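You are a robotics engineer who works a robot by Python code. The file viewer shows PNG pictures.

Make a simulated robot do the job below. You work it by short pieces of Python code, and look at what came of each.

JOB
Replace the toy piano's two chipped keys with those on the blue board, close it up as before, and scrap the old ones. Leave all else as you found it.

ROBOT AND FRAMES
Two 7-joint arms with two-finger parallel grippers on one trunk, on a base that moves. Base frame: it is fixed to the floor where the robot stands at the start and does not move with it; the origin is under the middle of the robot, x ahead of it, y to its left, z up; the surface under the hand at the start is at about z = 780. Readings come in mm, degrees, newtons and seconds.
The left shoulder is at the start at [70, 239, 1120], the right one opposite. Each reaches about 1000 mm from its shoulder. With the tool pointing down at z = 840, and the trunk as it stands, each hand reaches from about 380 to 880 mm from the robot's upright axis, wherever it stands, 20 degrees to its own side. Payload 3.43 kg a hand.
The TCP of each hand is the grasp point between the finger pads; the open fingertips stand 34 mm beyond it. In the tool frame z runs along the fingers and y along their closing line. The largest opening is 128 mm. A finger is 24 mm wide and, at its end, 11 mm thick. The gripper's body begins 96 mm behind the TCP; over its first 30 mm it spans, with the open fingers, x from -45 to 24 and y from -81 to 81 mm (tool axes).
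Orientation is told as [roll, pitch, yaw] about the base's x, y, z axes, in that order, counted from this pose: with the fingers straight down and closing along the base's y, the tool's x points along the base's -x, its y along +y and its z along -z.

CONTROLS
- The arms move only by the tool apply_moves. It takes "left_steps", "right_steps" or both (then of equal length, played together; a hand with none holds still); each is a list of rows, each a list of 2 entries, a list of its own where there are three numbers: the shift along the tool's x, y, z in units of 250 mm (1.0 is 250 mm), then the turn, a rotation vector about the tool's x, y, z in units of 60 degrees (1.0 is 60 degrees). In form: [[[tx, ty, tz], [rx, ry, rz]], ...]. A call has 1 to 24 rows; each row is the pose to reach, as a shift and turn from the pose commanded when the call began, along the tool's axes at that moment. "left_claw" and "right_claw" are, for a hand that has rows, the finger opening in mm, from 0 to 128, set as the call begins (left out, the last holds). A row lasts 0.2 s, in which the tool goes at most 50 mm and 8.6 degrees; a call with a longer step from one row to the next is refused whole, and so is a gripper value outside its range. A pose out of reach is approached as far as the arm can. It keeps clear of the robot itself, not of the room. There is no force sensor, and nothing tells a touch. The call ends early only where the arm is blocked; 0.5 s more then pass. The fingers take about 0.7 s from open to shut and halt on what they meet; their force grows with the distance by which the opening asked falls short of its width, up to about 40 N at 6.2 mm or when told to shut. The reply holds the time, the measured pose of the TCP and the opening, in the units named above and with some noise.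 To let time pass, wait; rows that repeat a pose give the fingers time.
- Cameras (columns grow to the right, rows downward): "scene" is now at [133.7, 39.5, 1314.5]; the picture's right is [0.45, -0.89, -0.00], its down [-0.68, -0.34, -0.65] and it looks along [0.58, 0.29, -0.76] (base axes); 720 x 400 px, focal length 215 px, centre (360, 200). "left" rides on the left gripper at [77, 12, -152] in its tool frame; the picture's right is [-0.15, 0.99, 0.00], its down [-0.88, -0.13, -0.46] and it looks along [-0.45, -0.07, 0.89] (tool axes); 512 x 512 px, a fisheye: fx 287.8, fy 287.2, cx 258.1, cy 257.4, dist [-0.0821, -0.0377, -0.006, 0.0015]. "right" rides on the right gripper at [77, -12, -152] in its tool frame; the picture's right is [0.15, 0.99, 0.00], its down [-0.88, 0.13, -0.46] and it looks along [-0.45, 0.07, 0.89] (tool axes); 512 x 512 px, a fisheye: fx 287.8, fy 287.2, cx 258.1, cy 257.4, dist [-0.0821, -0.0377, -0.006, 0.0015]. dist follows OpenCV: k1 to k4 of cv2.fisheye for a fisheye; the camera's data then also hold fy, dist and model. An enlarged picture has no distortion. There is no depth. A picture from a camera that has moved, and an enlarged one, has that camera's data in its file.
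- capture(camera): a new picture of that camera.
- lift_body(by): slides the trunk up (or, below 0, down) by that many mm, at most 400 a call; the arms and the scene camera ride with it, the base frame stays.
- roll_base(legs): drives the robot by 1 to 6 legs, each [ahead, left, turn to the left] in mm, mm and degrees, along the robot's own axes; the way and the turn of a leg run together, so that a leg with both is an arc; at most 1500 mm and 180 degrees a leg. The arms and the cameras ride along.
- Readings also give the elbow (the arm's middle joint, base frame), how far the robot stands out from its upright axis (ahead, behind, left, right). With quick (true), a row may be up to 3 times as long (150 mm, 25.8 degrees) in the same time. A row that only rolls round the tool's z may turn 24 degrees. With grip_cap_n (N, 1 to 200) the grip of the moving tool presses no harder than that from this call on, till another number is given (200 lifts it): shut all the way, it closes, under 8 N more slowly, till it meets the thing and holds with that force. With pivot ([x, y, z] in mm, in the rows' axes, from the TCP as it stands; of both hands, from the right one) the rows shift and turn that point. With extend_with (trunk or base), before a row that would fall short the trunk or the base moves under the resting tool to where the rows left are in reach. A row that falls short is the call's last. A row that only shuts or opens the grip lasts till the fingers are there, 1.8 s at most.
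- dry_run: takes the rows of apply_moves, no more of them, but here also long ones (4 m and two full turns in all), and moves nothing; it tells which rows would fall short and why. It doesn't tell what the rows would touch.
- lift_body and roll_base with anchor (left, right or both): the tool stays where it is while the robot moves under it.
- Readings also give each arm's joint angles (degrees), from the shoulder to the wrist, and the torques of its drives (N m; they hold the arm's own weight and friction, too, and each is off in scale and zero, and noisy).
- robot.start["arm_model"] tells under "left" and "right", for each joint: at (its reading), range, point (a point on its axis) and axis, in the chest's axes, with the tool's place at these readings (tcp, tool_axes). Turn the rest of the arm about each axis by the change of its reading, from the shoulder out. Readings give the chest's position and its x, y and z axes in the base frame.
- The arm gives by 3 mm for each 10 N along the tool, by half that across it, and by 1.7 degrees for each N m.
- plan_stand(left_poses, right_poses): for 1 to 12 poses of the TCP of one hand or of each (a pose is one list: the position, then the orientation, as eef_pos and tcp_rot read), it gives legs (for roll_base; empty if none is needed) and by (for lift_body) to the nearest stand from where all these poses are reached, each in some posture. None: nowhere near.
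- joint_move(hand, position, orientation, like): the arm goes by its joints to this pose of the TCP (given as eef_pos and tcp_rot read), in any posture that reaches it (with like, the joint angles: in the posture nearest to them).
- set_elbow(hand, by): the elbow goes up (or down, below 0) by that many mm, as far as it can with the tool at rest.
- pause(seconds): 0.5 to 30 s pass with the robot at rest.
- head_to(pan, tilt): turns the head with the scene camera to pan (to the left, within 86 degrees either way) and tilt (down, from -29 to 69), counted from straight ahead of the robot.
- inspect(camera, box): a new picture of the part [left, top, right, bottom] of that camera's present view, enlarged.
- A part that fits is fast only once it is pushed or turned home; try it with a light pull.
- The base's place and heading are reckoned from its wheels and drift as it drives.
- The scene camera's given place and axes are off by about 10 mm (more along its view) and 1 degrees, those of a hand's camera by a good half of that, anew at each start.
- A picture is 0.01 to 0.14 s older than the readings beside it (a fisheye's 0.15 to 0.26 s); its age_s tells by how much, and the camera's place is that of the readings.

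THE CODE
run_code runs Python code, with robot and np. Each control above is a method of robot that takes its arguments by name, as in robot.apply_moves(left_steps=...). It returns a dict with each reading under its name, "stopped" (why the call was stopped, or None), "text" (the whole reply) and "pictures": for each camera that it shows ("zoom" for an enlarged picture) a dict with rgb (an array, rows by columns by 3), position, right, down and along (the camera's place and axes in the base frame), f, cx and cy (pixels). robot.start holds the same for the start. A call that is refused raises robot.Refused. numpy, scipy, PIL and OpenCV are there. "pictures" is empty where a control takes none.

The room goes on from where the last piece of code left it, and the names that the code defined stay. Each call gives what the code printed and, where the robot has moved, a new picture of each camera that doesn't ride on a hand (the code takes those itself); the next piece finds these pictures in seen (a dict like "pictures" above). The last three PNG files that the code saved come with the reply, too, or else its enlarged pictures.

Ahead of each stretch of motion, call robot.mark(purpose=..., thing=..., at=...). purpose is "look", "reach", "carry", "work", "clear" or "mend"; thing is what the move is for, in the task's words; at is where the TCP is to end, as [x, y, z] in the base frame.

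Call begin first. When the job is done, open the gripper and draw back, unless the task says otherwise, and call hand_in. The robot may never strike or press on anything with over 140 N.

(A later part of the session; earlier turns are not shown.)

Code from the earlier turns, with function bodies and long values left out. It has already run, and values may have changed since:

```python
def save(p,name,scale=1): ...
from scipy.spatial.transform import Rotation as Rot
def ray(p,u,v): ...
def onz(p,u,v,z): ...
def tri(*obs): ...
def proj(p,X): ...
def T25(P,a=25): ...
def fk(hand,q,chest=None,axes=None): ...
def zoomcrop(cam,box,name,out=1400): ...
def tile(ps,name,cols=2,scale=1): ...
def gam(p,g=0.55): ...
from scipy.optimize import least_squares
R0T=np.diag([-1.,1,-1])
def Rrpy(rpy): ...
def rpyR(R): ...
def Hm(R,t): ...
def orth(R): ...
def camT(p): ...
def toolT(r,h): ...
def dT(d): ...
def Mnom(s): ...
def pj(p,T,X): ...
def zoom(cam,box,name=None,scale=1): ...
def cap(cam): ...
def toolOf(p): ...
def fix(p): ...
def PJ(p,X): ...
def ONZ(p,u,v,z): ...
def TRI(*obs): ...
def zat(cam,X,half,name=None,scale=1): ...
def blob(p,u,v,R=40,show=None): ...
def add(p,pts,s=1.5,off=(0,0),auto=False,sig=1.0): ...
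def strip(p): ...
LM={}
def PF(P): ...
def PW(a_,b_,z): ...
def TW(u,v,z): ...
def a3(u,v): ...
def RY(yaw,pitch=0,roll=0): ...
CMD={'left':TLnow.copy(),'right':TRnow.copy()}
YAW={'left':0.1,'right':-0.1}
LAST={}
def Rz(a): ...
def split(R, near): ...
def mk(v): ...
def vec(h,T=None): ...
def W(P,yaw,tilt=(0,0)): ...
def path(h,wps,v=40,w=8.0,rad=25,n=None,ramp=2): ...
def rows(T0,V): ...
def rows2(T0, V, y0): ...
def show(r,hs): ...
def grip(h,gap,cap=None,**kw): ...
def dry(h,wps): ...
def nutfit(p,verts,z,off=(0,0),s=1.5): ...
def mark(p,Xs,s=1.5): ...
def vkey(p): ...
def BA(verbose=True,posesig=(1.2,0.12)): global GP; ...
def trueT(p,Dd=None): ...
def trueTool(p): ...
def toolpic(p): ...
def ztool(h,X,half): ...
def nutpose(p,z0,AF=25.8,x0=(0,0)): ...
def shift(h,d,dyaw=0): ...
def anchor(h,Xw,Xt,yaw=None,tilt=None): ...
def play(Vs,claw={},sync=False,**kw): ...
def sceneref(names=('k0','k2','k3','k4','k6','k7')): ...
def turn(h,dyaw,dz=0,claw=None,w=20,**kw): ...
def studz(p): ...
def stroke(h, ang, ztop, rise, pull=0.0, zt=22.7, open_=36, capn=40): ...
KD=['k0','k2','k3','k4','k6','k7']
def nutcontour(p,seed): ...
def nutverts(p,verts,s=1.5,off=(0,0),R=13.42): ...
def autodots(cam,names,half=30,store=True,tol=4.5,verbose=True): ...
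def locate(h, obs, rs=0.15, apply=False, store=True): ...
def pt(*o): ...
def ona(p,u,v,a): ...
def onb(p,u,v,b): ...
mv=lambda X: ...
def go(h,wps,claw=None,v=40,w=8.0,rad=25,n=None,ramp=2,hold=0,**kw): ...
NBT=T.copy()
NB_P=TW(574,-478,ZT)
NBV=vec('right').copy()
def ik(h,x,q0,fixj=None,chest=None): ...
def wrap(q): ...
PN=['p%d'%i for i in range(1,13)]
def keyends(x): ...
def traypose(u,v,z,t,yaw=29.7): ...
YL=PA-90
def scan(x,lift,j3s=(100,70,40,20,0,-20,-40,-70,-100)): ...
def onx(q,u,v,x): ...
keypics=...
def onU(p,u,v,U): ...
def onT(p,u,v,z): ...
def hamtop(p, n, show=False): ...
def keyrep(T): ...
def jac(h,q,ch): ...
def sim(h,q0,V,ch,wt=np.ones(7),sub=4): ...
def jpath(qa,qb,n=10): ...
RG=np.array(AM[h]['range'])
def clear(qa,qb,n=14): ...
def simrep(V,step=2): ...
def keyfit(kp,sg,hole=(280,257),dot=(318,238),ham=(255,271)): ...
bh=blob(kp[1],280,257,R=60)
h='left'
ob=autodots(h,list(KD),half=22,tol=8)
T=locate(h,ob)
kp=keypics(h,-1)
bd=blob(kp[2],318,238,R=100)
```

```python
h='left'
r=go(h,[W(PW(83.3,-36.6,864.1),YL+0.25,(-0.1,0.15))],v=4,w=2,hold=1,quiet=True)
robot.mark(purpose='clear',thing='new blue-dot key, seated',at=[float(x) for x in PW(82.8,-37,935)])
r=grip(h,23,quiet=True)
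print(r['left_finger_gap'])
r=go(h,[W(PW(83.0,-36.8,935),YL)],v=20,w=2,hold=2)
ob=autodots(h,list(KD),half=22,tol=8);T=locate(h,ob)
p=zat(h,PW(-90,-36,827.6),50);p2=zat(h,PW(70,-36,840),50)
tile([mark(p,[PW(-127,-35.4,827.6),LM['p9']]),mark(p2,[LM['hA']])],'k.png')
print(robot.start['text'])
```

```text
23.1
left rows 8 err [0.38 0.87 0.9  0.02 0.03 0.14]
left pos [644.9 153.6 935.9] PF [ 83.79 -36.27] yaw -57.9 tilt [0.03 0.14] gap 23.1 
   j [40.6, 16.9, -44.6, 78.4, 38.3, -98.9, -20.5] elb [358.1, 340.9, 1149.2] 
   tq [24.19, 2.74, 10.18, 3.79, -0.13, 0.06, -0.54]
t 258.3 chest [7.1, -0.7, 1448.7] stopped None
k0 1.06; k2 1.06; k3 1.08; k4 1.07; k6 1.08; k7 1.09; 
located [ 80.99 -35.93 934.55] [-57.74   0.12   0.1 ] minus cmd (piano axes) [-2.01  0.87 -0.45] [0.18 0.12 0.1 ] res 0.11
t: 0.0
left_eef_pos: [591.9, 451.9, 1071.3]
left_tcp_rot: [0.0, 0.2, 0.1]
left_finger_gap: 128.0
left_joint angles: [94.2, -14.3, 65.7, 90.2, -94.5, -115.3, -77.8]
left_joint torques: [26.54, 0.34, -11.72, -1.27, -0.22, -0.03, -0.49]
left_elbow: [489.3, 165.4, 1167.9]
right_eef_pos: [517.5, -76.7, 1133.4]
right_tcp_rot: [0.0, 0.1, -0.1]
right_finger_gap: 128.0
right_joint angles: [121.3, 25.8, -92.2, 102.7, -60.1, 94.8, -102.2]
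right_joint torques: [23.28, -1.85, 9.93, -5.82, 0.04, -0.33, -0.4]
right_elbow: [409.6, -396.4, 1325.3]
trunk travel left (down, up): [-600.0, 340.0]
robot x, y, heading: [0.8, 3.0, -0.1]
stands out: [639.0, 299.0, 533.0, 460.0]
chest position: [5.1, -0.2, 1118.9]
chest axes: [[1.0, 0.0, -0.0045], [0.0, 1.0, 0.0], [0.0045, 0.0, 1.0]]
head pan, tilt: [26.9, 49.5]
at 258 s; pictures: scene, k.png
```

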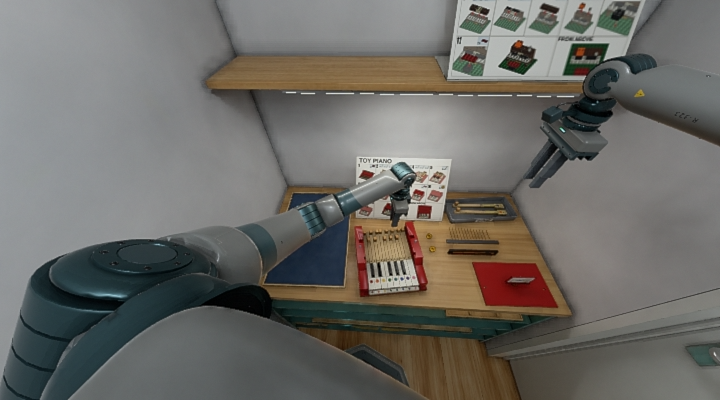

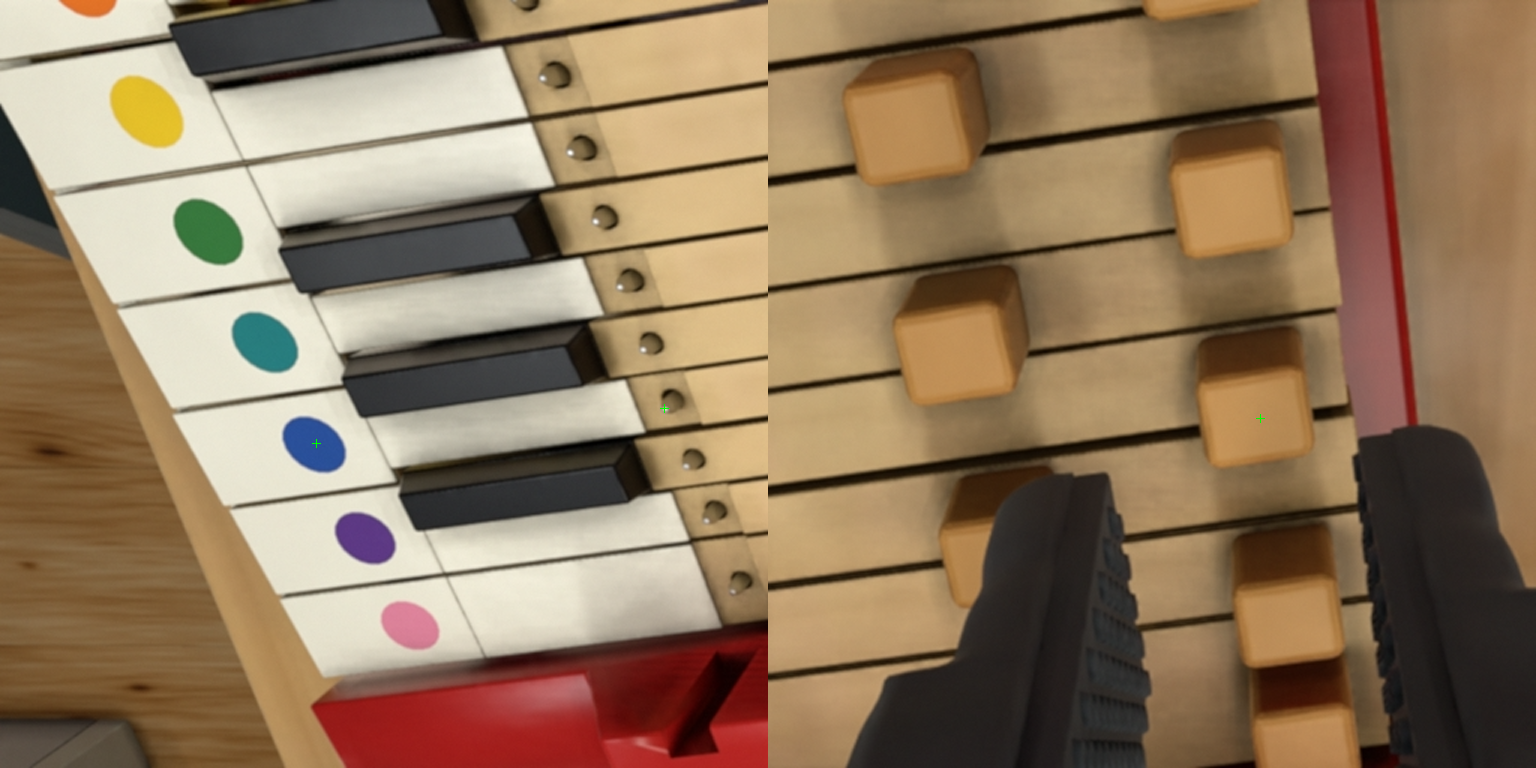

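```python
h='left'
ch=LAST['chest position'];q0=np.array(LAST['left_joint angles'])
# corner of the left wall seen earlier
p=cap('left');pt_=toolpic(p);Tt=mk(W([306.2,515.9,905.5],114.3))
qq=dict(pt_);qq.update(position=(Tt@np.r_[pt_['position'],1])[:3],right=Tt[:3,:3]@pt_['right'],down=Tt[:3,:3]@pt_['down'],along=Tt[:3,:3]@pt_['along'])
print('floor corner',T25(onz(qq,985/2,340/2,0)),T25(onz(qq,750/2,318/2,0)))
def res(q):
    P_,R_,pts=fk(h,q,ch);e=T25(pts[3]);w=T25(pts[5]);t=T25(P_)
    return np.r_[e[0]-90,e[1]-265,w[1]-270,(q[3]-134)*5,t[1]-270,t[2]-(w[2]-20),(R_[:,0]@TW(0,1,0))*200,(q-q0)*0.02]
best=[]
for g in ([-10,10,20,134,0,-40,0],[-10,10,20,134,0,-40,-90],[-10,10,20,134,0,-40,90]):
    s_=least_squares(res,np.array(g,float),bounds=(RG[:,0]+4,RG[:,1]-4));q=s_.x;P_,R_,pts=fk(h,q,ch)
    print(q.round(),round(s_.cost,1),[T25(x).round() for x in (pts[3],pts[5],P_)],R_[:,0].round(2))
    best.append(q)
qP=best[0]
for t in np.linspace(0,1,9):
    q=q0+(qP-q0)*t;P_,R_,pts=fk(h,q,ch)
    print(round(t,2),'tcp',T25(P_).round(),'tip',T25(P_+R_@[0,0,34]).round(),'elb',T25(pts[3]).round(),'wr',T25(pts[5]).round(),'cam',T25(P_+R_@[110,12,-150]).round())
```

```text
floor corner [-847.55  470.94    0.  ] [ 40.78 457.9    0.  ]
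[-18.   3.  33. 134.  13. -35.   1.] 3.6 [array([  90.,  265., 1034.]), array([ 397.,  270., 1174.]), array([ 633.,  270., 1154.])] [-0.08 -0.04 -1.  ]
[ -18.    4.   31.  134.    1.  -34. -168.] 97.8 [array([  89.,  270., 1035.]), array([ 399.,  260., 1171.]), array([ 633.,  276., 1152.])] [0.06 0.05 1.  ]
[-18.   3.  33. 134.  13. -35.   1.] 3.6 [array([  90.,  265., 1034.]), array([ 397.,  270., 1174.]), array([ 633.,  270., 1154.])] [-0.08 -0.04 -1.  ]
0.0 tcp [ 646. -132.  939.] tip [ 646. -132.  905.] elb [ 471.  157. 1148.] wr [ 645. -132. 1175.] cam [ 644.  -21. 1089.]
0.12 tcp [ 639. -168.  946.] tip [ 641. -176.  913.] elb [ 435.  164. 1114.] wr [ 624. -109. 1175.] cam [ 616.  -24. 1063.]
0.25 tcp [ 646. -179.  965.] tip [ 651. -194.  935.] elb [ 394.  174. 1085.] wr [ 606.  -74. 1173.] cam [ 595.  -18. 1044.]
0.38 tcp [ 664. -161.  989.] tip [ 674. -180.  964.] elb [ 349.  187. 1060.] wr [ 588.  -27. 1168.] cam [ 579.   -0. 1031.]
0.5 tcp [ 685. -112. 1015.] tip [ 702. -132.  993.] elb [ 301.  201. 1042.] wr [ 567.   29. 1163.] cam [ 566.   32. 1022.]
0.62 tcp [ 700.  -35. 1040.] tip [ 723.  -53. 1023.] elb [ 251.  216. 1029.] wr [ 538.   91. 1157.] cam [ 553.   78. 1018.]
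0.75 tcp [ 699.   63. 1069.] tip [ 728.   50. 1056.] elb [ 198.  232. 1023.] wr [ 500.  155. 1155.] cam [ 536.  138. 1021.]
0.88 tcp [ 677.  170. 1105.] tip [ 710.  163. 1097.] elb [ 144.  249. 1025.] wr [ 452.  216. 1160.] cam [ 510.  208. 1032.]
1.0 tcp [ 633.  270. 1154.] tip [ 667.  270. 1152.] elb [  90.  265. 1034.] wr [ 397.  270. 1174.] cam [ 474.  282. 1058.]
at 258 s; pictures: none, as the robot has not moved
```

```python
import linecache
h='left'
def scan2(x,lift,j3s):
    ch_=[5.3,0.8,1119+lift]
    for j3 in j3s:
        for q0_ in ([100,20,j3,100,-np.sign(j3)*70,-70,0],[130,0,j3,100,-np.sign(j3)*30,-60,0],[80,30,j3,100,-np.sign(j3)*80,-90,0]):
            q,e=ik('left',x,q0_,(2,j3),ch_);q=wrap(q)
            if q[5]>0: q=wrap(q+[0,0,0,0,180,0,180]);q[5]*=-1
            if e<1 and -66<q[0]<175 and -40<q[1]<147 and q[3]>0:
                el=fk('left',q,ch_)[2][3];print('  ',np.round(q),'elbow',T25(el).round());break
for uvz in [(649,-134,935),(660,230,935),(700,250,935)]:
    print(uvz);scan2(W(TW(*uvz),YL),0,(-60,-80,-100,-120,-135,-145,145,135,120))
# anchored lowering by the least joint motion
q=q0.copy()
for dz in range(0,331,55):
    x=vec(h);x[2]+=dz
    Q=sim(h,q0,np.array([vec(h),x]),ch,sub=10);print(dz,Q[-1].round(),(T25(fk(h,Q[-1],ch)[2][3])-[0,0,dz]).round())
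```

```text
(649, -134, 935)
   [  77.   27.  -60.   93.   78. -114.    2.] elbow [ 588.  175. 1043.]
   [  89.   31.  -80.   93.   90. -100.    4.] elbow [ 595.  198. 1118.]
   [ 102.   31. -100.   93.  100.  -86.    3.] elbow [ 588.  201. 1193.]
   [ 114.   27. -120.   93.  112.  -72.   -1.] elbow [ 568.  184. 1267.]
   [ 123.   21. -135.   93.  123.  -61.   -7.] elbow [ 543.  155. 1321.]
   [ 127.   15. -145.   93.  134.  -54.  -14.] elbow [ 521.  127. 1352.]
   [ 127.  -36.  145.   93. -122.  -62.  -92.] elbow [ 339. -152. 1316.]
(660, 230, 935)
   [  73.   75.  -60.  111.   90. -104.  -23.] elbow [ 462.  497. 1093.]
   [ 89.  76. -80. 111.  93. -98. -23.] elbow [ 458.  502. 1122.]
   [ 106.   76. -100.  111.   95.  -94.  -24.] elbow [ 455.  504. 1150.]
   [ 122.   75. -120.  111.   98.  -88.  -24.] elbow [ 452.  502. 1180.]
   [ 134.   72. -135.  111.  100.  -83.  -25.] elbow [ 449.  498. 1208.]
   [ 141.   70. -145.  111.  103.  -79.  -26.] elbow [ 447.  492. 1232.]
   [ 141.    7.  145.  111. -151.  -36. -114.] elbow [ 458.  131. 1429.]
   [ 134.   -1.  135.  111. -132.  -45. -130.] elbow [ 467.   63. 1398.]
   [ 122.  -10.  120.  111. -115.  -60. -143.] elbow [ 481.  -11. 1332.]
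(700, 250, 935)
   [  73.   73.  -60.  102.   88. -104.  -31.] elbow [ 470.  490. 1091.]
   [ 89.  75. -80. 102.  92. -99. -31.] elbow [ 466.  495. 1122.]
   [ 105.   75. -100.  102.   95.  -93.  -31.] elbow [ 463.  496. 1150.]
   [ 121.   73. -120.  102.   98.  -88.  -32.] elbow [ 460.  494. 1182.]
   [ 132.   71. -135.  102.  101.  -83.  -33.] elbow [ 457.  489. 1211.]
   [ 138.   68. -145.  102.  104.  -78.  -34.] elbow [ 456.  483. 1234.]
   [ 138.   11.  145.  102. -156.  -40. -111.] elbow [ 478.  153. 1412.]
   [ 132.    3.  135.  102. -137.  -47. -126.] elbow [ 488.   89. 1385.]
   [ 121.   -5.  120.  102. -118.  -61. -139.] elbow [ 503.   18. 1324.]
0 [ 41.  17. -45.  78.  38. -99. -21.] [ 471.  157. 1148.]
55 [  43.   18.  -43.   84.   41. -106.  -18.] [ 485.  158. 1107.]
110 [  46.   18.  -41.   88.   43. -112.  -16.] [ 499.  154. 1069.]
165 [  50.   18.  -39.   91.   46. -118.  -14.] [ 514.  146. 1035.]
220 [  54.   17.  -37.   93.   49. -124.  -12.] [ 528.  134. 1003.]
275 [  58.   16.  -35.   94.   52. -130.  -10.] [541. 120. 975.]
330 [  63.   14.  -33.   93.   55. -135.   -8.] [553. 104. 951.]
at 258 s; pictures: none, as the robot has not moved
```

```python
h='left'
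def show_path(qa,qb,n=8,ch=ch):
    A=fk(h,qa,ch)[0];B=fk(h,qb,ch)[0]
    for t in np.linspace(0,1,n+1):
        q=qa+(qb-qa)*t;P_,R_,pts=fk(h,q,ch);d=np.linalg.norm(np.cross(P_-A,B-A))/np.linalg.norm(B-A)
        print(round(t,2),'tcp',T25(P_).round(),'tip',T25(P_+R_@[0,0,34]).round(),'elb',T25(pts[3]).round(),'wr',T25(pts[5]).round(),'cam',T25(P_+R_@[110,12,-150]).round(),'dev',d.round())
for qP in ([-48,-8,28,132,0,80,-90],[-48,-8,28,132,0,80,90]):
    print(qP);show_path(q0,np.array(qP,float))
print('elbow-up route')
x1=W(TW(660,60,935),-30);qa,e=ik(h,x1,[25,-10,35,90,-30,-108,-50],(2,35),ch);print(qa.round());show_path(q0,qa,6)
x2=W(TW(700,210,960),0);qb,e=ik(h,x2,[80,-5,130,90,-90,-55,-70],(2,130),ch);print(qb.round());show_path(qa,qb,6)
for dz in (110,220,330):
    x=x2.copy();x[2]+=dz
    Q=sim(h,qb,np.array([x2,x]),ch,sub=10);print(dz,Q[-1].round(),(T25(fk(h,Q[-1],ch)[2][3])-[0,0,dz]).round())
```

```text
[-48, -8, 28, 132, 0, 80, -90]
0.0 tcp [ 646. -132.  939.] tip [ 646. -132.  905.] elb [ 471.  157. 1148.] wr [ 645. -132. 1175.] cam [ 644.  -21. 1089.] dev 0.0
0.12 tcp [ 631. -212.  926.] tip [ 635. -227.  895.] elb [ 410.  164. 1096.] wr [ 598. -114. 1138.] cam [ 621.  -49. 1016.] dev 70.0
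0.25 tcp [ 634. -244.  955.] tip [ 646. -268.  933.] elb [ 340.  176. 1056.] wr [ 553.  -82. 1105.] cam [606. -62. 977.] dev 104.0
0.38 tcp [ 649. -212. 1004.] tip [ 669. -237.  994.] elb [ 264.  192. 1031.] wr [ 509.  -36. 1076.] cam [597. -37. 967.] dev 103.0
0.5 tcp [ 651. -120. 1059.] tip [ 678. -140. 1060.] elb [ 182.  210. 1020.] wr [ 462.   22. 1052.] cam [580.  33. 978.] dev 96.0
0.62 tcp [ 614.    5. 1116.] tip [ 644.   -7. 1127.] elb [ 100.  228. 1027.] wr [ 407.   87. 1036.] cam [ 536.  135. 1008.] dev 109.0
0.75 tcp [ 529.  123. 1178.] tip [ 556.  118. 1199.] elb [  20.  246. 1050.] wr [ 346.  157. 1034.] cam [ 454.  243. 1057.] dev 114.0
0.88 tcp [ 407.  200. 1245.] tip [ 426.  197. 1274.] elb [ -55.  261. 1089.] wr [ 279.  225. 1049.] cam [ 343.  325. 1123.] dev 79.0
1.0 tcp [ 270.  225. 1305.] tip [ 279.  217. 1337.] elb [-122.  271. 1142.] wr [ 211.  286. 1085.] cam [ 221.  369. 1198.] dev 0.0
[-48, -8, 28, 132, 0, 80, 90]
0.0 tcp [ 646. -132.  939.] tip [ 646. -132.  905.] elb [ 471.  157. 1148.] wr [ 645. -132. 1175.] cam [ 644.  -21. 1089.] dev 0.0
0.12 tcp [ 631. -213.  926.] tip [ 635. -227.  895.] elb [ 410.  164. 1096.] wr [ 598. -114. 1138.] cam [ 578.  -56. 1012.] dev 70.0
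0.25 tcp [ 634. -244.  955.] tip [ 646. -268.  933.] elb [ 340.  176. 1056.] wr [ 553.  -82. 1105.] cam [528. -92. 968.] dev 104.0
0.38 tcp [ 649. -212. 1004.] tip [ 669. -237.  994.] elb [ 264.  192. 1031.] wr [ 509.  -36. 1076.] cam [ 500. -111.  958.] dev 103.0
0.5 tcp [ 651. -120. 1059.] tip [ 678. -140. 1060.] elb [ 182.  210. 1020.] wr [ 462.   22. 1052.] cam [487. -92. 974.] dev 96.0
0.62 tcp [ 614.    5. 1116.] tip [ 644.   -7. 1127.] elb [ 100.  228. 1027.] wr [ 407.   87. 1036.] cam [ 468.  -36. 1007.] dev 109.0
0.75 tcp [ 529.  123. 1178.] tip [ 556.  118. 1199.] elb [  20.  246. 1050.] wr [ 346.  157. 1034.] cam [ 423.   41. 1049.] dev 114.0
0.88 tcp [ 407.  200. 1245.] tip [ 426.  197. 1274.] elb [ -55.  261. 1089.] wr [ 279.  225. 1049.] cam [ 345.  110. 1095.] dev 79.0
1.0 tcp [ 270.  225. 1305.] tip [ 279.  217. 1337.] elb [-122.  271. 1142.] wr [ 211.  286. 1085.] cam [ 244.  159. 1133.] dev 0.0
elbow-up route
[  29.  -15.   35.   94.  -29. -109.  -67.]
0.0 tcp [ 646. -132.  939.] tip [ 646. -132.  905.] elb [ 471.  157. 1148.] wr [ 645. -132. 1175.] cam [ 644.  -21. 1089.] dev 0.0
0.17 tcp [ 682. -154.  985.] tip [ 686. -158.  951.] elb [ 455.  128. 1136.] wr [ 656. -131. 1218.] cam [ 664.  -29. 1122.] dev 59.0
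0.33 tcp [ 715. -147. 1018.] tip [ 721. -152.  985.] elb [ 435.  102. 1125.] wr [ 668. -111. 1247.] cam [ 679.  -15. 1145.] dev 105.0
0.5 tcp [ 736. -113. 1031.] tip [ 744. -118.  998.] elb [ 413.   77. 1115.] wr [ 679.  -77. 1257.] cam [ 684.   18. 1154.] dev 128.0
0.67 tcp [ 738.  -60. 1019.] tip [746. -64. 987.] elb [ 389.   54. 1106.] wr [ 683.  -33. 1247.] cam [ 676.   63. 1145.] dev 120.0
0.83 tcp [714.   2. 986.] tip [719.   0. 952.] elb [ 361.   31. 1099.] wr [ 677.   15. 1218.] cam [ 649.  112. 1121.] dev 77.0
1.0 tcp [655.  62. 938.] tip [655.  62. 903.] elb [ 331.   10. 1094.] wr [ 655.   62. 1174.] cam [ 602.  159. 1088.] dev 0.0
[ 88.  -4. 130.  91. -87. -50. -88.]
0.0 tcp [655.  62. 938.] tip [655.  62. 903.] elb [ 331.   10. 1094.] wr [ 655.   62. 1174.] cam [ 602.  159. 1088.] dev 0.0
0.17 tcp [720. 159. 974.] tip [724. 162. 941.] elb [ 390.    3. 1131.] wr [ 688.  142. 1208.] cam [ 626.  231. 1119.] dev 42.0
0.33 tcp [741. 244. 996.] tip [747. 249. 963.] elb [ 440.   -1. 1177.] wr [ 700.  210. 1226.] cam [ 627.  289. 1137.] dev 45.0
0.5 tcp [734. 298. 999.] tip [739. 304. 966.] elb [ 482.   -4. 1229.] wr [ 699.  255. 1228.] cam [ 615.  325. 1140.] dev 26.0
0.67 tcp [715. 311. 986.] tip [718. 316. 952.] elb [ 515.   -6. 1287.] wr [ 694.  273. 1217.] cam [ 601.  333. 1131.] dev 10.0
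0.83 tcp [699. 281. 969.] tip [700. 284. 935.] elb [ 538.   -5. 1350.] wr [ 691.  258. 1204.] cam [ 594.  314. 1119.] dev 15.0
1.0 tcp [695. 212. 963.] tip [695. 212. 928.] elb [ 551.   -2. 1416.] wr [ 695.  212. 1199.] cam [ 601.  269. 1113.] dev 0.0
110 [ 99.  -8. 125. 100. -94. -55. -88.] [ 540.  -21. 1388.]
220 [ 109.  -10.  119.  103. -104.  -62.  -85.] [ 516.  -32. 1350.]
330 [ 117.  -13.  113.  102. -114.  -70.  -80.] [ 488.  -34. 1300.]
at 258 s; pictures: none, as the robot has not moved
```

```python
h='left'
qP=np.array([-45,-4,28,131,0,78,85.])
P_,R_,pts=fk(h,qP,ch,LAST['chest axes']);P_=P_+[3,0,-2]
rpy=Rot.from_matrix(R_@R0T.T).as_euler('xyz',degrees=True);print(P_,rpy,[T25(x).round() for x in (pts[3],pts[5],P_)])
robot.mark(purpose='clear',thing='left arm out of the way of the piano',at=P_.tolist())
r=go(h,[W(PW(83.0,-30,985),YL)],v=30,w=2,quiet=True)
q0=np.array(r['left_joint angles']);print(q0);show_path(q0,qP,10)
r=robot.joint_move(hand=h,position=P_.tolist(),orientation=rpy.tolist(),like=qP.tolist());LAST.update(r)
print(r['text'])
```

```text
[ 173.33  327.6  1303.53] [-167.96  -17.88  118.2 ] [array([ -96.,  292., 1126.]), array([ 240.,  293., 1086.]), array([ 296.,  224., 1304.])]
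[  42.3   18.6  -43.    84.9   40.7 -105.3  -18.6]
0.0 tcp [ 645. -125.  990.] tip [ 645. -125.  956.] elb [ 483.  166. 1160.] wr [ 644. -125. 1226.] cam [ 643.  -14. 1140.] dev 0.0
0.1 tcp [ 639. -188.  972.] tip [ 643. -200.  941.] elb [ 438.  172. 1117.] wr [ 613. -108. 1193.] cam [ 598.  -37. 1073.] dev 50.0
0.2 tcp [ 644. -225.  984.] tip [ 652. -245.  958.] elb [ 387.  181. 1081.] wr [ 583.  -82. 1162.] cam [ 560.  -64. 1025.] dev 79.0
0.3 tcp [ 657. -224. 1013.] tip [ 672. -249.  996.] elb [ 331.  193. 1052.] wr [ 552.  -50. 1132.] cam [533. -85. 998.] dev 87.0
0.4 tcp [ 670. -183. 1051.] tip [ 692. -208. 1043.] elb [ 271.  207. 1033.] wr [ 520.  -10. 1105.] cam [519. -91. 992.] dev 86.0
0.5 tcp [ 670. -109. 1091.] tip [ 697. -129. 1092.] elb [ 208.  222. 1023.] wr [ 484.   36. 1082.] cam [ 511.  -75. 1000.] dev 93.0
0.6 tcp [ 645.  -14. 1132.] tip [ 674.  -29. 1142.] elb [ 143.  238. 1023.] wr [ 443.   86. 1064.] cam [ 499.  -35. 1019.] dev 111.0
0.7 tcp [ 590.   81. 1176.] tip [ 617.   72. 1194.] elb [  79.  253. 1034.] wr [ 397.  139. 1053.] cam [ 471.   20. 1045.] dev 122.0
0.8 tcp [ 506.  158. 1222.] tip [ 529.  153. 1247.] elb [  17.  268. 1055.] wr [ 347.  193. 1052.] cam [ 424.   78. 1076.] dev 109.0
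0.9 tcp [ 403.  207. 1268.] tip [ 419.  201. 1297.] elb [ -42.  281. 1086.] wr [ 294.  245. 1062.] cam [ 357.  128. 1106.] dev 67.0
1.0 tcp [ 293.  225. 1306.] tip [ 300.  215. 1337.] elb [ -96.  292. 1126.] wr [ 240.  293. 1086.] cam [ 277.  165. 1130.] dev 0.0
Traceback (most recent call last):
  File "code123", line 9, in <module>
    r=robot.joint_move(hand=h,position=P_.tolist(),orientation=rpy.tolist(),like=qP.tolist());LAST.update(r)
Refused: it found no way there; nothing moved
at 260 s; pictures: scene
```

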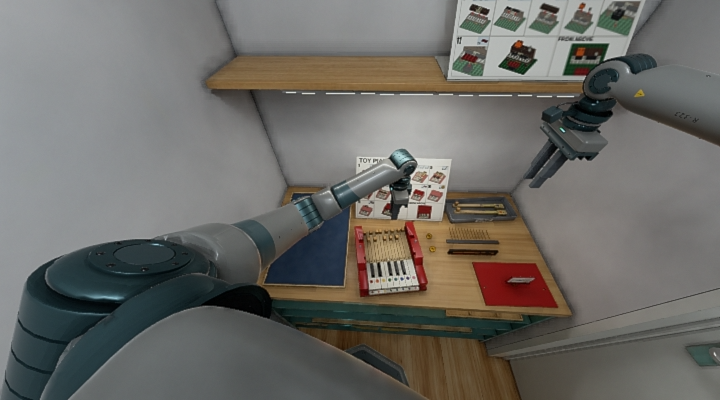

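```python
h='left'
for qP in ([-50,-2,22,122,0,62,85],[-50,-2,22,122,0,-70,-20],[-40,0,22,110,0,-60,-20]):
    print(qP);show_path(q0,np.array(qP,float),8)
```

```text
[-50, -2, 22, 122, 0, 62, 85]
0.0 tcp [ 645. -125.  990.] tip [ 645. -125.  956.] elb [ 483.  166. 1160.] wr [ 644. -125. 1226.] cam [ 643.  -14. 1140.] dev 0.0
0.12 tcp [ 630. -187.  952.] tip [ 633. -199.  921.] elb [ 423.  177. 1105.] wr [ 604. -101. 1171.] cam [ 582.  -35. 1049.] dev 54.0
0.25 tcp [ 628. -212.  947.] tip [ 637. -233.  922.] elb [ 353.  193. 1062.] wr [ 562.  -66. 1121.] cam [528. -59. 985.] dev 70.0
0.38 tcp [ 635. -189.  961.] tip [ 652. -213.  944.] elb [ 275.  213. 1034.] wr [ 516.  -20. 1076.] cam [490. -73. 949.] dev 49.0
0.5 tcp [ 635. -120.  985.] tip [ 660. -142.  977.] elb [ 193.  235. 1023.] wr [ 465.   34. 1038.] cam [465. -62. 936.] dev 10.0
0.62 tcp [ 612.  -19. 1018.] tip [ 642.  -35. 1019.] elb [ 110.  258. 1029.] wr [ 406.   96. 1011.] cam [442. -21. 943.] dev 45.0
0.75 tcp [ 555.   89. 1064.] tip [ 586.   78. 1074.] elb [  28.  280. 1053.] wr [341. 163. 998.] cam [404.  42. 966.] dev 70.0
0.88 tcp [ 466.  176. 1125.] tip [ 494.  168. 1142.] elb [ -48.  299. 1094.] wr [ 271.  232. 1003.] cam [ 342.  111. 1002.] dev 56.0
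1.0 tcp [ 356.  227. 1193.] tip [ 379.  217. 1216.] elb [-115.  314. 1150.] wr [ 201.  298. 1030.] cam [ 257.  170. 1046.] dev 0.0
[-50, -2, 22, 122, 0, -70, -20]
0.0 tcp [ 645. -125.  990.] tip [ 645. -125.  956.] elb [ 483.  166. 1160.] wr [ 644. -125. 1226.] cam [ 643.  -14. 1140.] dev 0.0
0.12 tcp [ 597. -130.  937.] tip [ 595. -134.  903.] elb [ 423.  177. 1105.] wr [ 604. -101. 1171.] cam [ 593.   -2. 1072.] dev 59.0
0.25 tcp [ 552. -117.  891.] tip [ 550. -125.  857.] elb [ 353.  193. 1062.] wr [ 562.  -66. 1121.] cam [ 538.   22. 1014.] dev 101.0
0.38 tcp [509. -86. 849.] tip [508. -95. 816.] elb [ 275.  213. 1034.] wr [ 516.  -20. 1076.] cam [479.  57. 965.] dev 127.0
0.5 tcp [466. -33. 812.] tip [466. -42. 779.] elb [ 193.  235. 1023.] wr [ 465.   34. 1038.] cam [416. 105. 927.] dev 140.0
0.62 tcp [418.  41. 782.] tip [420.  33. 749.] elb [ 110.  258. 1029.] wr [ 406.   96. 1011.] cam [347. 163. 903.] dev 137.0
0.75 tcp [362. 135. 765.] tip [365. 131. 731.] elb [  28.  280. 1053.] wr [341. 163. 998.] cam [273. 232. 897.] dev 117.0
0.88 tcp [297. 243. 769.] tip [301. 244. 735.] elb [ -48.  299. 1094.] wr [ 271.  232. 1003.] cam [196. 307. 912.] dev 73.0
1.0 tcp [226. 357. 803.] tip [229. 366. 770.] elb [-115.  314. 1150.] wr [ 201.  298. 1030.] cam [120. 383. 954.] dev 0.0
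[-40, 0, 22, 110, 0, -60, -20]
0.0 tcp [ 645. -125.  990.] tip [ 645. -125.  956.] elb [ 483.  166. 1160.] wr [ 644. -125. 1226.] cam [ 643.  -14. 1140.] dev 0.0
0.12 tcp [ 612. -131.  940.] tip [ 612. -135.  907.] elb [ 430.  175. 1110.] wr [ 615. -100. 1174.] cam [ 604.   -2. 1075.] dev 50.0
0.25 tcp [ 582. -120.  895.] tip [ 582. -128.  862.] elb [ 369.  189. 1070.] wr [ 583.  -66. 1125.] cam [ 561.   20. 1016.] dev 87.0
0.38 tcp [554. -91. 851.] tip [ 555. -101.  819.] elb [ 302.  207. 1042.] wr [ 547.  -23. 1077.] cam [514.  52. 964.] dev 110.0
0.5 tcp [524. -41. 809.] tip [527. -51. 777.] elb [ 230.  226. 1026.] wr [ 504.   29. 1034.] cam [461.  96. 919.] dev 123.0
0.62 tcp [487.  30. 772.] tip [492.  22. 739.] elb [ 156.  247. 1024.] wr [453.  88. 998.] cam [402. 152. 884.] dev 122.0
0.75 tcp [440. 121. 744.] tip [447. 116. 711.] elb [  81.  267. 1036.] wr [394. 154. 973.] cam [336. 219. 863.] dev 105.0
0.88 tcp [381. 227. 733.] tip [389. 227. 700.] elb [  10.  287. 1062.] wr [327. 223. 963.] cam [263. 295. 860.] dev 66.0
1.0 tcp [311. 342. 747.] tip [319. 349. 715.] elb [ -57.  304. 1102.] wr [255. 293. 971.] cam [186. 376. 881.] dev 0.0
at 260 s; pictures: none, as the robot has not moved
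```

```python
h='left'
x1=W(TW(640,60,965),-30);qa,e=ik(h,x1,[25,-10,38,90,-30,-108,-50],(2,38),ch);print(qa.round());show_path(q0,qa,6)
for (u,v,z,yw,j3) in [(600,270,1270,25,138),(580,265,1270,0,138),(600,250,1270,-20,135)]:
    x2=W(TW(u,v,z),yw);qb,e=ik(h,x2,[135,0,j3,115,-130,-45,-70],(2,j3),ch);print((u,v,z,yw),qb.round(),round(e,2));show_path(qa,qb,8)
```

```text
[  30.  -19.   38.  101.  -35. -112.  -73.]
0.0 tcp [ 645. -125.  990.] tip [ 645. -125.  956.] elb [ 483.  166. 1160.] wr [ 644. -125. 1226.] cam [ 643.  -14. 1140.] dev 0.0
0.17 tcp [ 683. -152. 1040.] tip [ 688. -156. 1006.] elb [ 465.  130. 1145.] wr [ 650. -123. 1271.] cam [ 663.  -24. 1173.] dev 59.0
0.33 tcp [ 716. -146. 1075.] tip [ 724. -152. 1043.] elb [ 443.   97. 1133.] wr [ 660. -102. 1300.] cam [ 676.   -9. 1196.] dev 108.0
0.5 tcp [ 738. -110. 1087.] tip [ 748. -117. 1055.] elb [ 418.   66. 1122.] wr [ 668.  -67. 1308.] cam [ 679.   24. 1202.] dev 135.0
0.67 tcp [ 737.  -56. 1069.] tip [ 747.  -60. 1036.] elb [ 389.   36. 1114.] wr [ 670.  -24. 1293.] cam [ 667.   69. 1188.] dev 128.0
0.83 tcp [ 705.    6. 1025.] tip [711.   4. 992.] elb [ 357.    8. 1108.] wr [ 661.   21. 1256.] cam [ 635.  117. 1158.] dev 83.0
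1.0 tcp [635.  62. 968.] tip [635.  62. 933.] elb [ 322.  -19. 1105.] wr [ 635.   62. 1204.] cam [ 582.  159. 1118.] dev 0.0
(600, 270, 1270, 25) [ 144.    7.  138.  121. -144.  -33.  -45.] 0.0
0.0 tcp [635.  62. 968.] tip [635.  62. 933.] elb [ 322.  -19. 1105.] wr [ 635.   62. 1204.] cam [ 582.  159. 1118.] dev 0.0
0.12 tcp [ 719.  175. 1064.] tip [ 725.  180. 1031.] elb [ 406.  -27. 1163.] wr [ 672.  137. 1293.] cam [ 604.  221. 1204.] dev 105.0
0.25 tcp [ 735.  282. 1148.] tip [ 743.  293. 1117.] elb [ 475.  -28. 1240.] wr [ 679.  211. 1366.] cam [ 595.  273. 1272.] dev 150.0
0.38 tcp [ 703.  362. 1200.] tip [ 708.  375. 1169.] elb [ 523.  -21. 1330.] wr [ 665.  274. 1416.] cam [ 570.  307. 1319.] dev 156.0
0.5 tcp [ 652.  401. 1222.] tip [ 654.  413. 1190.] elb [ 550.   -6. 1429.] wr [ 643.  319. 1443.] cam [ 539.  324. 1348.] dev 148.0
0.62 tcp [ 606.  402. 1226.] tip [ 604.  410. 1193.] elb [ 554.   18. 1528.] wr [ 622.  341. 1453.] cam [ 512.  326. 1368.] dev 134.0
0.75 tcp [ 579.  374. 1228.] tip [ 575.  379. 1195.] elb [ 535.   52. 1623.] wr [ 609.  338. 1460.] cam [ 493.  318. 1384.] dev 110.0
0.88 tcp [ 576.  329. 1241.] tip [ 572.  331. 1207.] elb [ 496.   93. 1708.] wr [ 603.  313. 1475.] cam [ 484.  303. 1401.] dev 67.0
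1.0 tcp [ 595.  272. 1273.] tip [ 595.  272. 1238.] elb [ 439.  141. 1778.] wr [ 595.  272. 1509.] cam [ 485.  284. 1423.] dev 0.0
(580, 265, 1270, 0) [ 146.    6.  138.  125. -142.  -31.  -73.] 0.0
0.0 tcp [635.  62. 968.] tip [635.  62. 933.] elb [ 322.  -19. 1105.] wr [ 635.   62. 1204.] cam [ 582.  159. 1118.] dev 0.0
0.12 tcp [ 720.  175. 1068.] tip [ 727.  180. 1035.] elb [ 407.  -28. 1164.] wr [ 671.  137. 1295.] cam [ 608.  226. 1207.] dev 114.0
0.25 tcp [ 735.  283. 1154.] tip [ 744.  294. 1123.] elb [ 475.  -30. 1242.] wr [ 675.  211. 1370.] cam [ 597.  284. 1279.] dev 164.0
0.38 tcp [ 701.  364. 1207.] tip [ 707.  377. 1176.] elb [ 523.  -24. 1334.] wr [ 658.  274. 1421.] cam [ 565.  325. 1329.] dev 170.0
0.5 tcp [ 647.  403. 1227.] tip [ 649.  415. 1196.] elb [ 549.   -9. 1433.] wr [ 633.  318. 1447.] cam [ 528.  346. 1359.] dev 158.0
0.62 tcp [ 598.  401. 1230.] tip [ 596.  410. 1197.] elb [ 551.   15. 1534.] wr [ 610.  339. 1457.] cam [ 495.  352. 1377.] dev 138.0
0.75 tcp [ 567.  371. 1231.] tip [ 564.  376. 1197.] elb [ 531.   48. 1630.] wr [ 595.  335. 1462.] cam [ 475.  349. 1391.] dev 110.0
0.88 tcp [ 560.  324. 1242.] tip [ 557.  326. 1208.] elb [ 489.   89. 1715.] wr [ 586.  308. 1476.] cam [ 470.  340. 1404.] dev 66.0
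1.0 tcp [ 575.  267. 1272.] tip [ 575.  267. 1238.] elb [ 430.  137. 1785.] wr [ 575.  267. 1509.] cam [ 481.  324. 1423.] dev 0.0
(600, 250, 1270, -20) [ 140.    1.  135.  121. -133.  -38.  -98.] 0.0
0.0 tcp [635.  62. 968.] tip [635.  62. 933.] elb [ 322.  -19. 1105.] wr [ 635.   62. 1204.] cam [ 582.  159. 1118.] dev 0.0
0.12 tcp [ 716.  161. 1059.] tip [ 723.  165. 1026.] elb [ 401.  -31. 1161.] wr [ 670.  130. 1288.] cam [ 612.  223. 1200.] dev 101.0
0.25 tcp [ 738.  256. 1138.] tip [ 747.  264. 1107.] elb [ 465.  -37. 1234.] wr [ 677.  196. 1358.] cam [ 608.  280. 1270.] dev 149.0
0.38 tcp [ 717.  329. 1190.] tip [ 725.  340. 1159.] elb [ 511.  -35. 1320.] wr [ 666.  252. 1407.] cam [ 583.  323. 1319.] dev 160.0
0.5 tcp [ 676.  368. 1215.] tip [ 681.  378. 1183.] elb [ 538.  -27. 1413.] wr [ 647.  292. 1437.] cam [ 551.  349. 1352.] dev 152.0
0.62 tcp [ 635.  371. 1223.] tip [ 636.  379. 1190.] elb [ 544.  -10. 1509.] wr [ 629.  313. 1451.] cam [ 524.  361. 1372.] dev 134.0
0.75 tcp [ 605.  346. 1229.] tip [ 604.  351. 1195.] elb [ 530.   15. 1602.] wr [ 615.  311. 1462.] cam [ 508.  362. 1387.] dev 104.0
0.88 tcp [ 592.  304. 1243.] tip [ 590.  306. 1209.] elb [ 495.   48. 1688.] wr [ 606.  289. 1478.] cam [ 509.  355. 1401.] dev 60.0
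1.0 tcp [ 595.  252. 1273.] tip [ 595.  252. 1238.] elb [ 444.   87. 1762.] wr [ 595.  252. 1509.] cam [ 526.  338. 1423.] dev 0.0
at 260 s; pictures: none, as the robot has not moved
```

```python
h='left'
for (u,v,z,yw,j3) in [(720,220,965,YL,45),(730,220,980,YL,45)]:
    x1=W(TW(u,v,z),yw);qa,e=ik(h,x1,[35,-5,j3,90,-30,-108,-100],(2,j3),ch);print((u,v,z),qa.round(),round(e,2));show_path(q0,qa,8)
    scan2(x1,330,(20,30,45,100,130,145))
    qb,e=ik(h,x1,[95,5,143,80,-110,-40,-130],(2,143),ch);print(qb.round(),T25(fk(h,qb,ch)[2][3]).round())
    for dz in (110,220,330):
        x=x1.copy();x[2]+=dz
        Q=sim(h,qb,np.array([x1,x]),ch,sub=10);print(dz,Q[-1].round(),(T25(fk(h,Q[-1],ch)[2][3])-[0,0,dz]).round())
```

```text
(720, 220, 965) [  34.    1.   45.   87.  -25. -111. -107.] 0.0
0.0 tcp [ 645. -125.  990.] tip [ 645. -125.  956.] elb [ 483.  166. 1160.] wr [ 644. -125. 1226.] cam [ 643.  -14. 1140.] dev 0.0
0.12 tcp [ 693. -119. 1026.] tip [ 697. -122.  992.] elb [ 478.  155. 1155.] wr [ 670. -102. 1260.] cam [ 682.    2. 1167.] dev 59.0
0.25 tcp [ 736.  -96. 1054.] tip [ 742. -100. 1021.] elb [ 472.  146. 1150.] wr [ 695.  -70. 1285.] cam [ 716.   31. 1189.] dev 107.0
0.38 tcp [ 770.  -57. 1072.] tip [ 778.  -61. 1039.] elb [ 465.  138. 1144.] wr [ 715.  -29. 1299.] cam [ 742.   71. 1204.] dev 140.0
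0.5 tcp [ 793.   -5. 1076.] tip [ 802.   -9. 1043.] elb [ 457.  130. 1138.] wr [ 731.   19. 1302.] cam [ 759.  120. 1209.] dev 154.0
0.62 tcp [ 800.   53. 1066.] tip [ 809.   51. 1033.] elb [ 448.  122. 1131.] wr [ 740.   70. 1294.] cam [ 765.  174. 1203.] dev 146.0
0.75 tcp [ 790.  114. 1043.] tip [ 797.  113. 1009.] elb [ 438.  115. 1124.] wr [ 742.  122. 1273.] cam [ 760.  230. 1185.] dev 117.0
0.88 tcp [ 762.  172. 1009.] tip [766. 172. 975.] elb [ 427.  108. 1117.] wr [ 734.  174. 1243.] cam [ 743.  284. 1156.] dev 68.0
1.0 tcp [715. 222. 968.] tip [715. 222. 933.] elb [ 414.  101. 1109.] wr [ 715.  222. 1204.] cam [ 714.  333. 1118.] dev 0.0
   [  24.   17.   20.   87.    8. -115.  -80.] elbow [ 397.  234. 1091.]
   [  27.   10.   30.   87.   -6. -115.  -92.] elbow [ 400.  178. 1090.]
   [  35.    0.   45.   87.  -25. -111. -107.] elbow [ 414.  102. 1110.]
   [  70.  -11.  100.   87.  -70.  -76. -138.] elbow [ 505.  -26. 1297.]
   [  89.   -2.  130.   87.  -91.  -50. -143.] elbow [ 558.   15. 1420.]
   [  97.    7.  145.   87. -106.  -36. -140.] elbow [ 578.   70. 1472.]
[  96.    5.  143.   87. -103.  -37. -141.] [ 577.   60. 1466.]
110 [ 107.    2.  137.   95. -109.  -43. -139.] [ 558.   42. 1442.]
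220 [ 117.   -2.  130.   99. -117.  -51. -135.] [ 525.   27. 1403.]
330 [ 125.   -6.  124.   98. -125.  -61. -130.] [ 488.   18. 1349.]
(730, 220, 980) [  36.    1.   45.   86.  -26. -112. -108.] 0.0
0.0 tcp [ 645. -125.  990.] tip [ 645. -125.  956.] elb [ 483.  166. 1160.] wr [ 644. -125. 1226.] cam [ 643.  -14. 1140.] dev 0.0
0.12 tcp [ 696. -118. 1028.] tip [ 699. -121.  994.] elb [ 479.  155. 1156.] wr [ 672. -102. 1262.] cam [ 684.    2. 1169.] dev 61.0
0.25 tcp [ 740.  -94. 1058.] tip [ 747.  -97. 1025.] elb [ 475.  146. 1153.] wr [ 697.  -69. 1289.] cam [ 719.   32. 1194.] dev 111.0
0.38 tcp [ 776.  -53. 1078.] tip [ 784.  -57. 1045.] elb [ 469.  137. 1148.] wr [ 719.  -28. 1306.] cam [ 745.   73. 1212.] dev 143.0
0.5 tcp [ 799.   -2. 1084.] tip [ 808.   -5. 1052.] elb [ 463.  129. 1143.] wr [ 735.   20. 1311.] cam [ 763.  122. 1219.] dev 156.0
0.62 tcp [ 806.   57. 1077.] tip [ 815.   55. 1044.] elb [ 455.  122. 1138.] wr [ 746.   71. 1304.] cam [ 770.  176. 1215.] dev 148.0
0.75 tcp [ 797.  117. 1055.] tip [ 804.  117. 1022.] elb [ 447.  115. 1132.] wr [ 748.  123. 1286.] cam [ 766.  232. 1199.] dev 117.0
0.88 tcp [ 770.  174. 1023.] tip [774. 174. 989.] elb [ 437.  107. 1125.] wr [ 742.  175. 1257.] cam [ 750.  285. 1171.] dev 67.0
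1.0 tcp [725. 222. 982.] tip [725. 222. 948.] elb [ 426.  100. 1118.] wr [ 725.  222. 1219.] cam [ 724.  333. 1133.] dev 0.0
   [  26.   18.   20.   86.    7. -116.  -81.] elbow [ 409.  231. 1099.]
   [  29.   10.   30.   86.   -7. -116.  -92.] elbow [ 413.  176. 1098.]
   [  37.    1.   45.   86.  -26. -112. -108.] elbow [ 426.  101. 1119.]
   [  72.  -10.  100.   86.  -72.  -76. -137.] elbow [ 512.  -24. 1309.]
   [  91.   -2.  130.   86.  -94.  -50. -141.] elbow [ 560.   19. 1432.]
   [  98.    7.  145.   86. -110.  -36. -136.] elbow [ 578.   74. 1484.]
[  97.    6.  143.   86. -107.  -38. -138.] [ 577.   65. 1478.]
110 [ 109.    2.  137.   94. -113.  -44. -136.] [ 556.   47. 1453.]
220 [ 118.   -2.  130.   97. -120.  -52. -132.] [ 523.   32. 1412.]
330 [ 126.   -5.  124.   95. -128.  -63. -127.] [ 487.   26. 1356.]
at 260 s; pictures: none, as the robot has not moved
```

```python
h='left'
x1=W(TW(700,225,935),YL);qa,e=ik(h,x1,[35,-5,42,90,-30,-108,-100],(2,42),ch);print(qa.round(),round(e,2));show_path(q0,qa,8)
scan2(x1,330,(20,30,42,60))
robot.mark(purpose='clear',thing='left arm out of the way of the piano',at=x1[:3].tolist())
r=robot.joint_move(hand=h,position=x1[:3].tolist(),orientation=[0,0,float(YL)],like=qa.tolist());LAST.update(r)
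CMD[h]=mk(x1);YAW[h]=YL
print(r['text'])
```

```text
[  29.    2.   42.   88.  -19. -110. -103.] 0.0
0.0 tcp [ 645. -125.  990.] tip [ 645. -125.  956.] elb [ 483.  166. 1160.] wr [ 644. -125. 1226.] cam [ 643.  -14. 1140.] dev 0.0
0.12 tcp [ 686. -119. 1017.] tip [ 688. -121.  984.] elb [ 475.  158. 1151.] wr [ 667. -102. 1252.] cam [ 677.    2. 1159.] dev 49.0
0.25 tcp [ 722.  -96. 1038.] tip [ 727. -100. 1004.] elb [ 465.  151. 1143.] wr [ 688.  -69. 1270.] cam [ 707.   31. 1173.] dev 90.0
0.38 tcp [ 752.  -59. 1048.] tip [ 759.  -63. 1015.] elb [ 455.  145. 1134.] wr [ 707.  -29. 1278.] cam [ 731.   70. 1181.] dev 119.0
0.5 tcp [ 772.  -10. 1047.] tip [ 779.  -14. 1014.] elb [ 444.  140. 1125.] wr [ 721.   18. 1276.] cam [ 746.  118. 1181.] dev 133.0
0.62 tcp [ 778.   48. 1034.] tip [ 785.   45. 1001.] elb [ 432.  135. 1115.] wr [ 728.   69. 1263.] cam [ 750.  171. 1171.] dev 129.0
0.75 tcp [ 769.  109. 1010.] tip [775. 108. 976.] elb [ 418.  131. 1105.] wr [ 727.  122. 1242.] cam [ 744.  228. 1151.] dev 105.0
0.88 tcp [741. 171. 976.] tip [745. 170. 943.] elb [ 403.  127. 1095.] wr [ 717.  176. 1211.] cam [ 725.  284. 1123.] dev 62.0
1.0 tcp [695. 227. 938.] tip [695. 227. 903.] elb [ 386.  122. 1086.] wr [ 695.  227. 1174.] cam [ 694.  338. 1088.] dev 0.0
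   [  19.   17.   20.   88.    9. -112.  -79.] elbow [ 372.  243. 1077.]
   [  23.   10.   30.   88.   -4. -113.  -91.] elbow [ 375.  186. 1074.]
   [  29.    2.   42.   88.  -19. -110. -103.] elbow [ 386.  123. 1087.]
   [  39.   -7.   60.   88.  -38. -102. -119.] elbow [ 413.   47. 1128.]
t: 263.2
left_eef_pos: [539.7, 499.9, 935.2]
left_tcp_rot: [0.1, -0.3, -57.8]
left_finger_gap: 23.1
left_joint angles: [27.8, 2.8, 40.3, 88.1, -16.3, -110.4, -101.5]
left_joint torques: [20.23, 7.1, -1.97, 4.53, -0.26, 0.05, -0.51]
left_elbow: [293.6, 282.2, 1084.3]
right_eef_pos: [722.1, -187.5, 1254.6]
right_tcp_rot: [0.1, -0.1, -64.8]
right_finger_gap: 24.0
right_joint angles: [97.4, 27.8, -96.4, 74.9, -83.2, 88.6, -68.5]
right_joint torques: [29.62, -2.01, 10.58, -3.01, -0.02, -0.41, -0.37]
right_elbow: [461.5, -412.9, 1497.8]
trunk travel left (down, up): [-929.0, 11.0]
robot x, y, heading: [0.8, 3.0, -0.1]
stands out: [792.0, 299.0, 595.0, 488.0]
chest position: [6.0, -0.5, 1448.8]
chest axes: [[1.0, 0.0, -0.0044], [0.0, 1.0, -0.0002], [0.0044, 0.0002, 1.0]]
head pan, tilt: [26.9, 49.5]
at 263 s; pictures: scene
```

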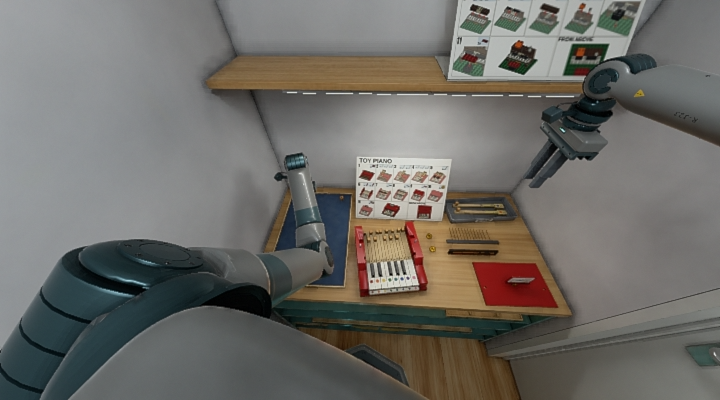

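```python
h='left'
r=robot.set_elbow(hand=h,by=365);LAST.update(r)
print(r['stopped'],r['left_joint angles'],T25(r['left_elbow']),r['chest position'],r['trunk travel left (down, up)'])
if r['stopped'] is None and r['left_joint angles'][2]>120:
    qb=np.array(r['left_joint angles']);x=x1.copy();x[2]+=329
    Q=sim(h,qb,np.array([x1,x]),r['chest position'],sub=20);print(Q[-1].round(),(T25(fk(h,Q[-1],ch)[2][3])-[0,0,329]).round())
    robot.mark(purpose='reach',thing='name board',at=[float(v) for v in NBV[:3]])
    r=robot.lift_body(by=-329,anchor='left');LAST.update(r);print(r['text']);print(T25(r['left_elbow']))
```

```text
None [91.5, 4.1, 141.9, 87.7, -95.1, -38.2, -146.5] [ 572.66   53.72 1435.9 ] [6.7, 0.3, 1452.2] [-929.0, 11.0]
[ 122.   -7.  123.  102. -119.  -59. -136.] [ 495.    5. 1329.]
t: 272.2
left_eef_pos: [539.0, 500.9, 936.1]
left_tcp_rot: [0.0, -0.1, -57.6]
left_finger_gap: 23.1
left_joint angles: [122.2, -6.7, 123.1, 102.4, -119.8, -59.1, -135.3]
left_joint torques: [24.31, -2.44, -9.78, -3.99, -0.38, -0.06, -0.42]
left_elbow: [442.5, 217.4, 1335.4]
right_eef_pos: [722.4, -188.1, 926.1]
right_tcp_rot: [0.2, 0.0, -64.8]
right_finger_gap: 24.0
right_joint angles: [97.5, 27.7, -96.4, 74.7, -83.2, 88.6, -68.6]
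right_joint torques: [30.87, -1.55, 10.27, -2.97, 0.16, -0.4, -0.4]
right_elbow: [463.0, -408.7, 1168.0]
trunk travel left (down, up): [-600.0, 340.0]
robot x, y, heading: [0.8, 3.0, -0.1]
stands out: [791.0, 299.0, 595.0, 488.0]
chest position: [5.4, 0.2, 1120.1]
chest axes: [[1.0, 0.0, -0.0049], [0.0, 1.0, 0.0], [0.0049, 0.0, 1.0]]
head pan, tilt: [26.9, 49.5]
[ 492.92   10.02 1335.4 ]
at 272 s; pictures: scene
```

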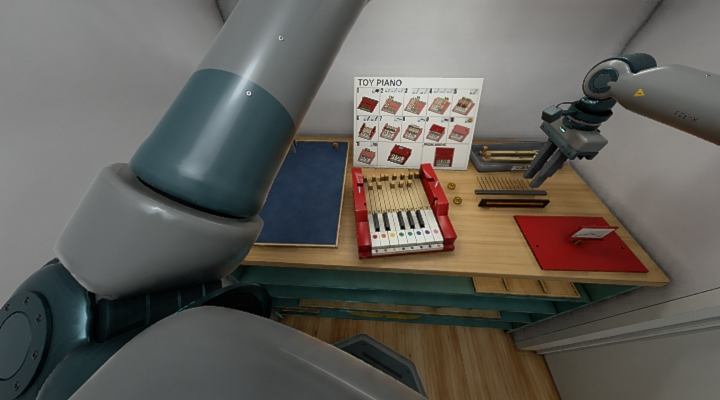

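```python
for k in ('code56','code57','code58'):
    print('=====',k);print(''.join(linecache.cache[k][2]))
print('NBV',NBV,'NBT',NBT if 'NBT' in globals() else None,'NB_P',NB_P, vec('right'))
save(cap('right'),'r.png',2)
zoomcrop('scene',[335,150,495,270],'s.png')
```

```text
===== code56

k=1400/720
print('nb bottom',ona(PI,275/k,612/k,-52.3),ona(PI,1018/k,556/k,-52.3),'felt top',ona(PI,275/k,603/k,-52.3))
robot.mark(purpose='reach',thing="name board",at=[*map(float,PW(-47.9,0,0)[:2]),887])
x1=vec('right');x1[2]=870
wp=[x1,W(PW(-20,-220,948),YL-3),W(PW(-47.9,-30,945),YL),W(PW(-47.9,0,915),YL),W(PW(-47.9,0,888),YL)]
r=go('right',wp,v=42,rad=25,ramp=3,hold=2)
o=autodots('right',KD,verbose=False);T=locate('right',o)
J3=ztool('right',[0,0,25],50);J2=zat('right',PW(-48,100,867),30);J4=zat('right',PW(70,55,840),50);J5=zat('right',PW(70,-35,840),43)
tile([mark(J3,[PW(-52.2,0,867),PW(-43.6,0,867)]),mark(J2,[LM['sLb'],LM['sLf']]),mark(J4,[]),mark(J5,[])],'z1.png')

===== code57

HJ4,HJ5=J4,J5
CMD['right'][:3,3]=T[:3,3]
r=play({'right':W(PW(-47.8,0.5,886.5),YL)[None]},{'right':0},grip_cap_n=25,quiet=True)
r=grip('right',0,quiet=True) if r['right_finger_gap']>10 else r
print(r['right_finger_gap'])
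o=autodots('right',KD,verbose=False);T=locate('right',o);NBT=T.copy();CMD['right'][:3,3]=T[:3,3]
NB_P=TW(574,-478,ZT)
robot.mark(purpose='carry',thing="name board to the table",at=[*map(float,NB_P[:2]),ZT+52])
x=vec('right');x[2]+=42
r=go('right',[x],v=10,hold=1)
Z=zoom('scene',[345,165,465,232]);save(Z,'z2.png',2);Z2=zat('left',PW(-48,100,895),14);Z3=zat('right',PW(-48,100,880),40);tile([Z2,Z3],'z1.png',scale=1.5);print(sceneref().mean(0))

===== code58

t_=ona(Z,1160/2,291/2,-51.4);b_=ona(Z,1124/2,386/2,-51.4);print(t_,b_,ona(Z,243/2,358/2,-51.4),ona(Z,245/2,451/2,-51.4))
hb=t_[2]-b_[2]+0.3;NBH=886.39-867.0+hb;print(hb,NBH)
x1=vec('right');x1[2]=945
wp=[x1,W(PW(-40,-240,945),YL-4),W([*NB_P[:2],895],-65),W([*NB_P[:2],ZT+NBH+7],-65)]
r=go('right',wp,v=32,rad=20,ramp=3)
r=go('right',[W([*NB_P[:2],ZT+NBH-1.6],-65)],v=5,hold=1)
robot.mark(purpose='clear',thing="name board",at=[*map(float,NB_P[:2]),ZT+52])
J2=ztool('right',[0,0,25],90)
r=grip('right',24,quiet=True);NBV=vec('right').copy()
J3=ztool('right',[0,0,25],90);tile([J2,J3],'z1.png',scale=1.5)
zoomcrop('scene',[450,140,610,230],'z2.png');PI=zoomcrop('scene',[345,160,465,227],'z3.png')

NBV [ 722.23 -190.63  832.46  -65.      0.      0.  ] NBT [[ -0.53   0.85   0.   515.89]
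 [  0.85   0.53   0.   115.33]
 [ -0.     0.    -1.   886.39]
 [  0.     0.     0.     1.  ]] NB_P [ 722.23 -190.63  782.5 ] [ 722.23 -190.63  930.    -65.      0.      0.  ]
at 272 s; pictures: r.png, s.png
```

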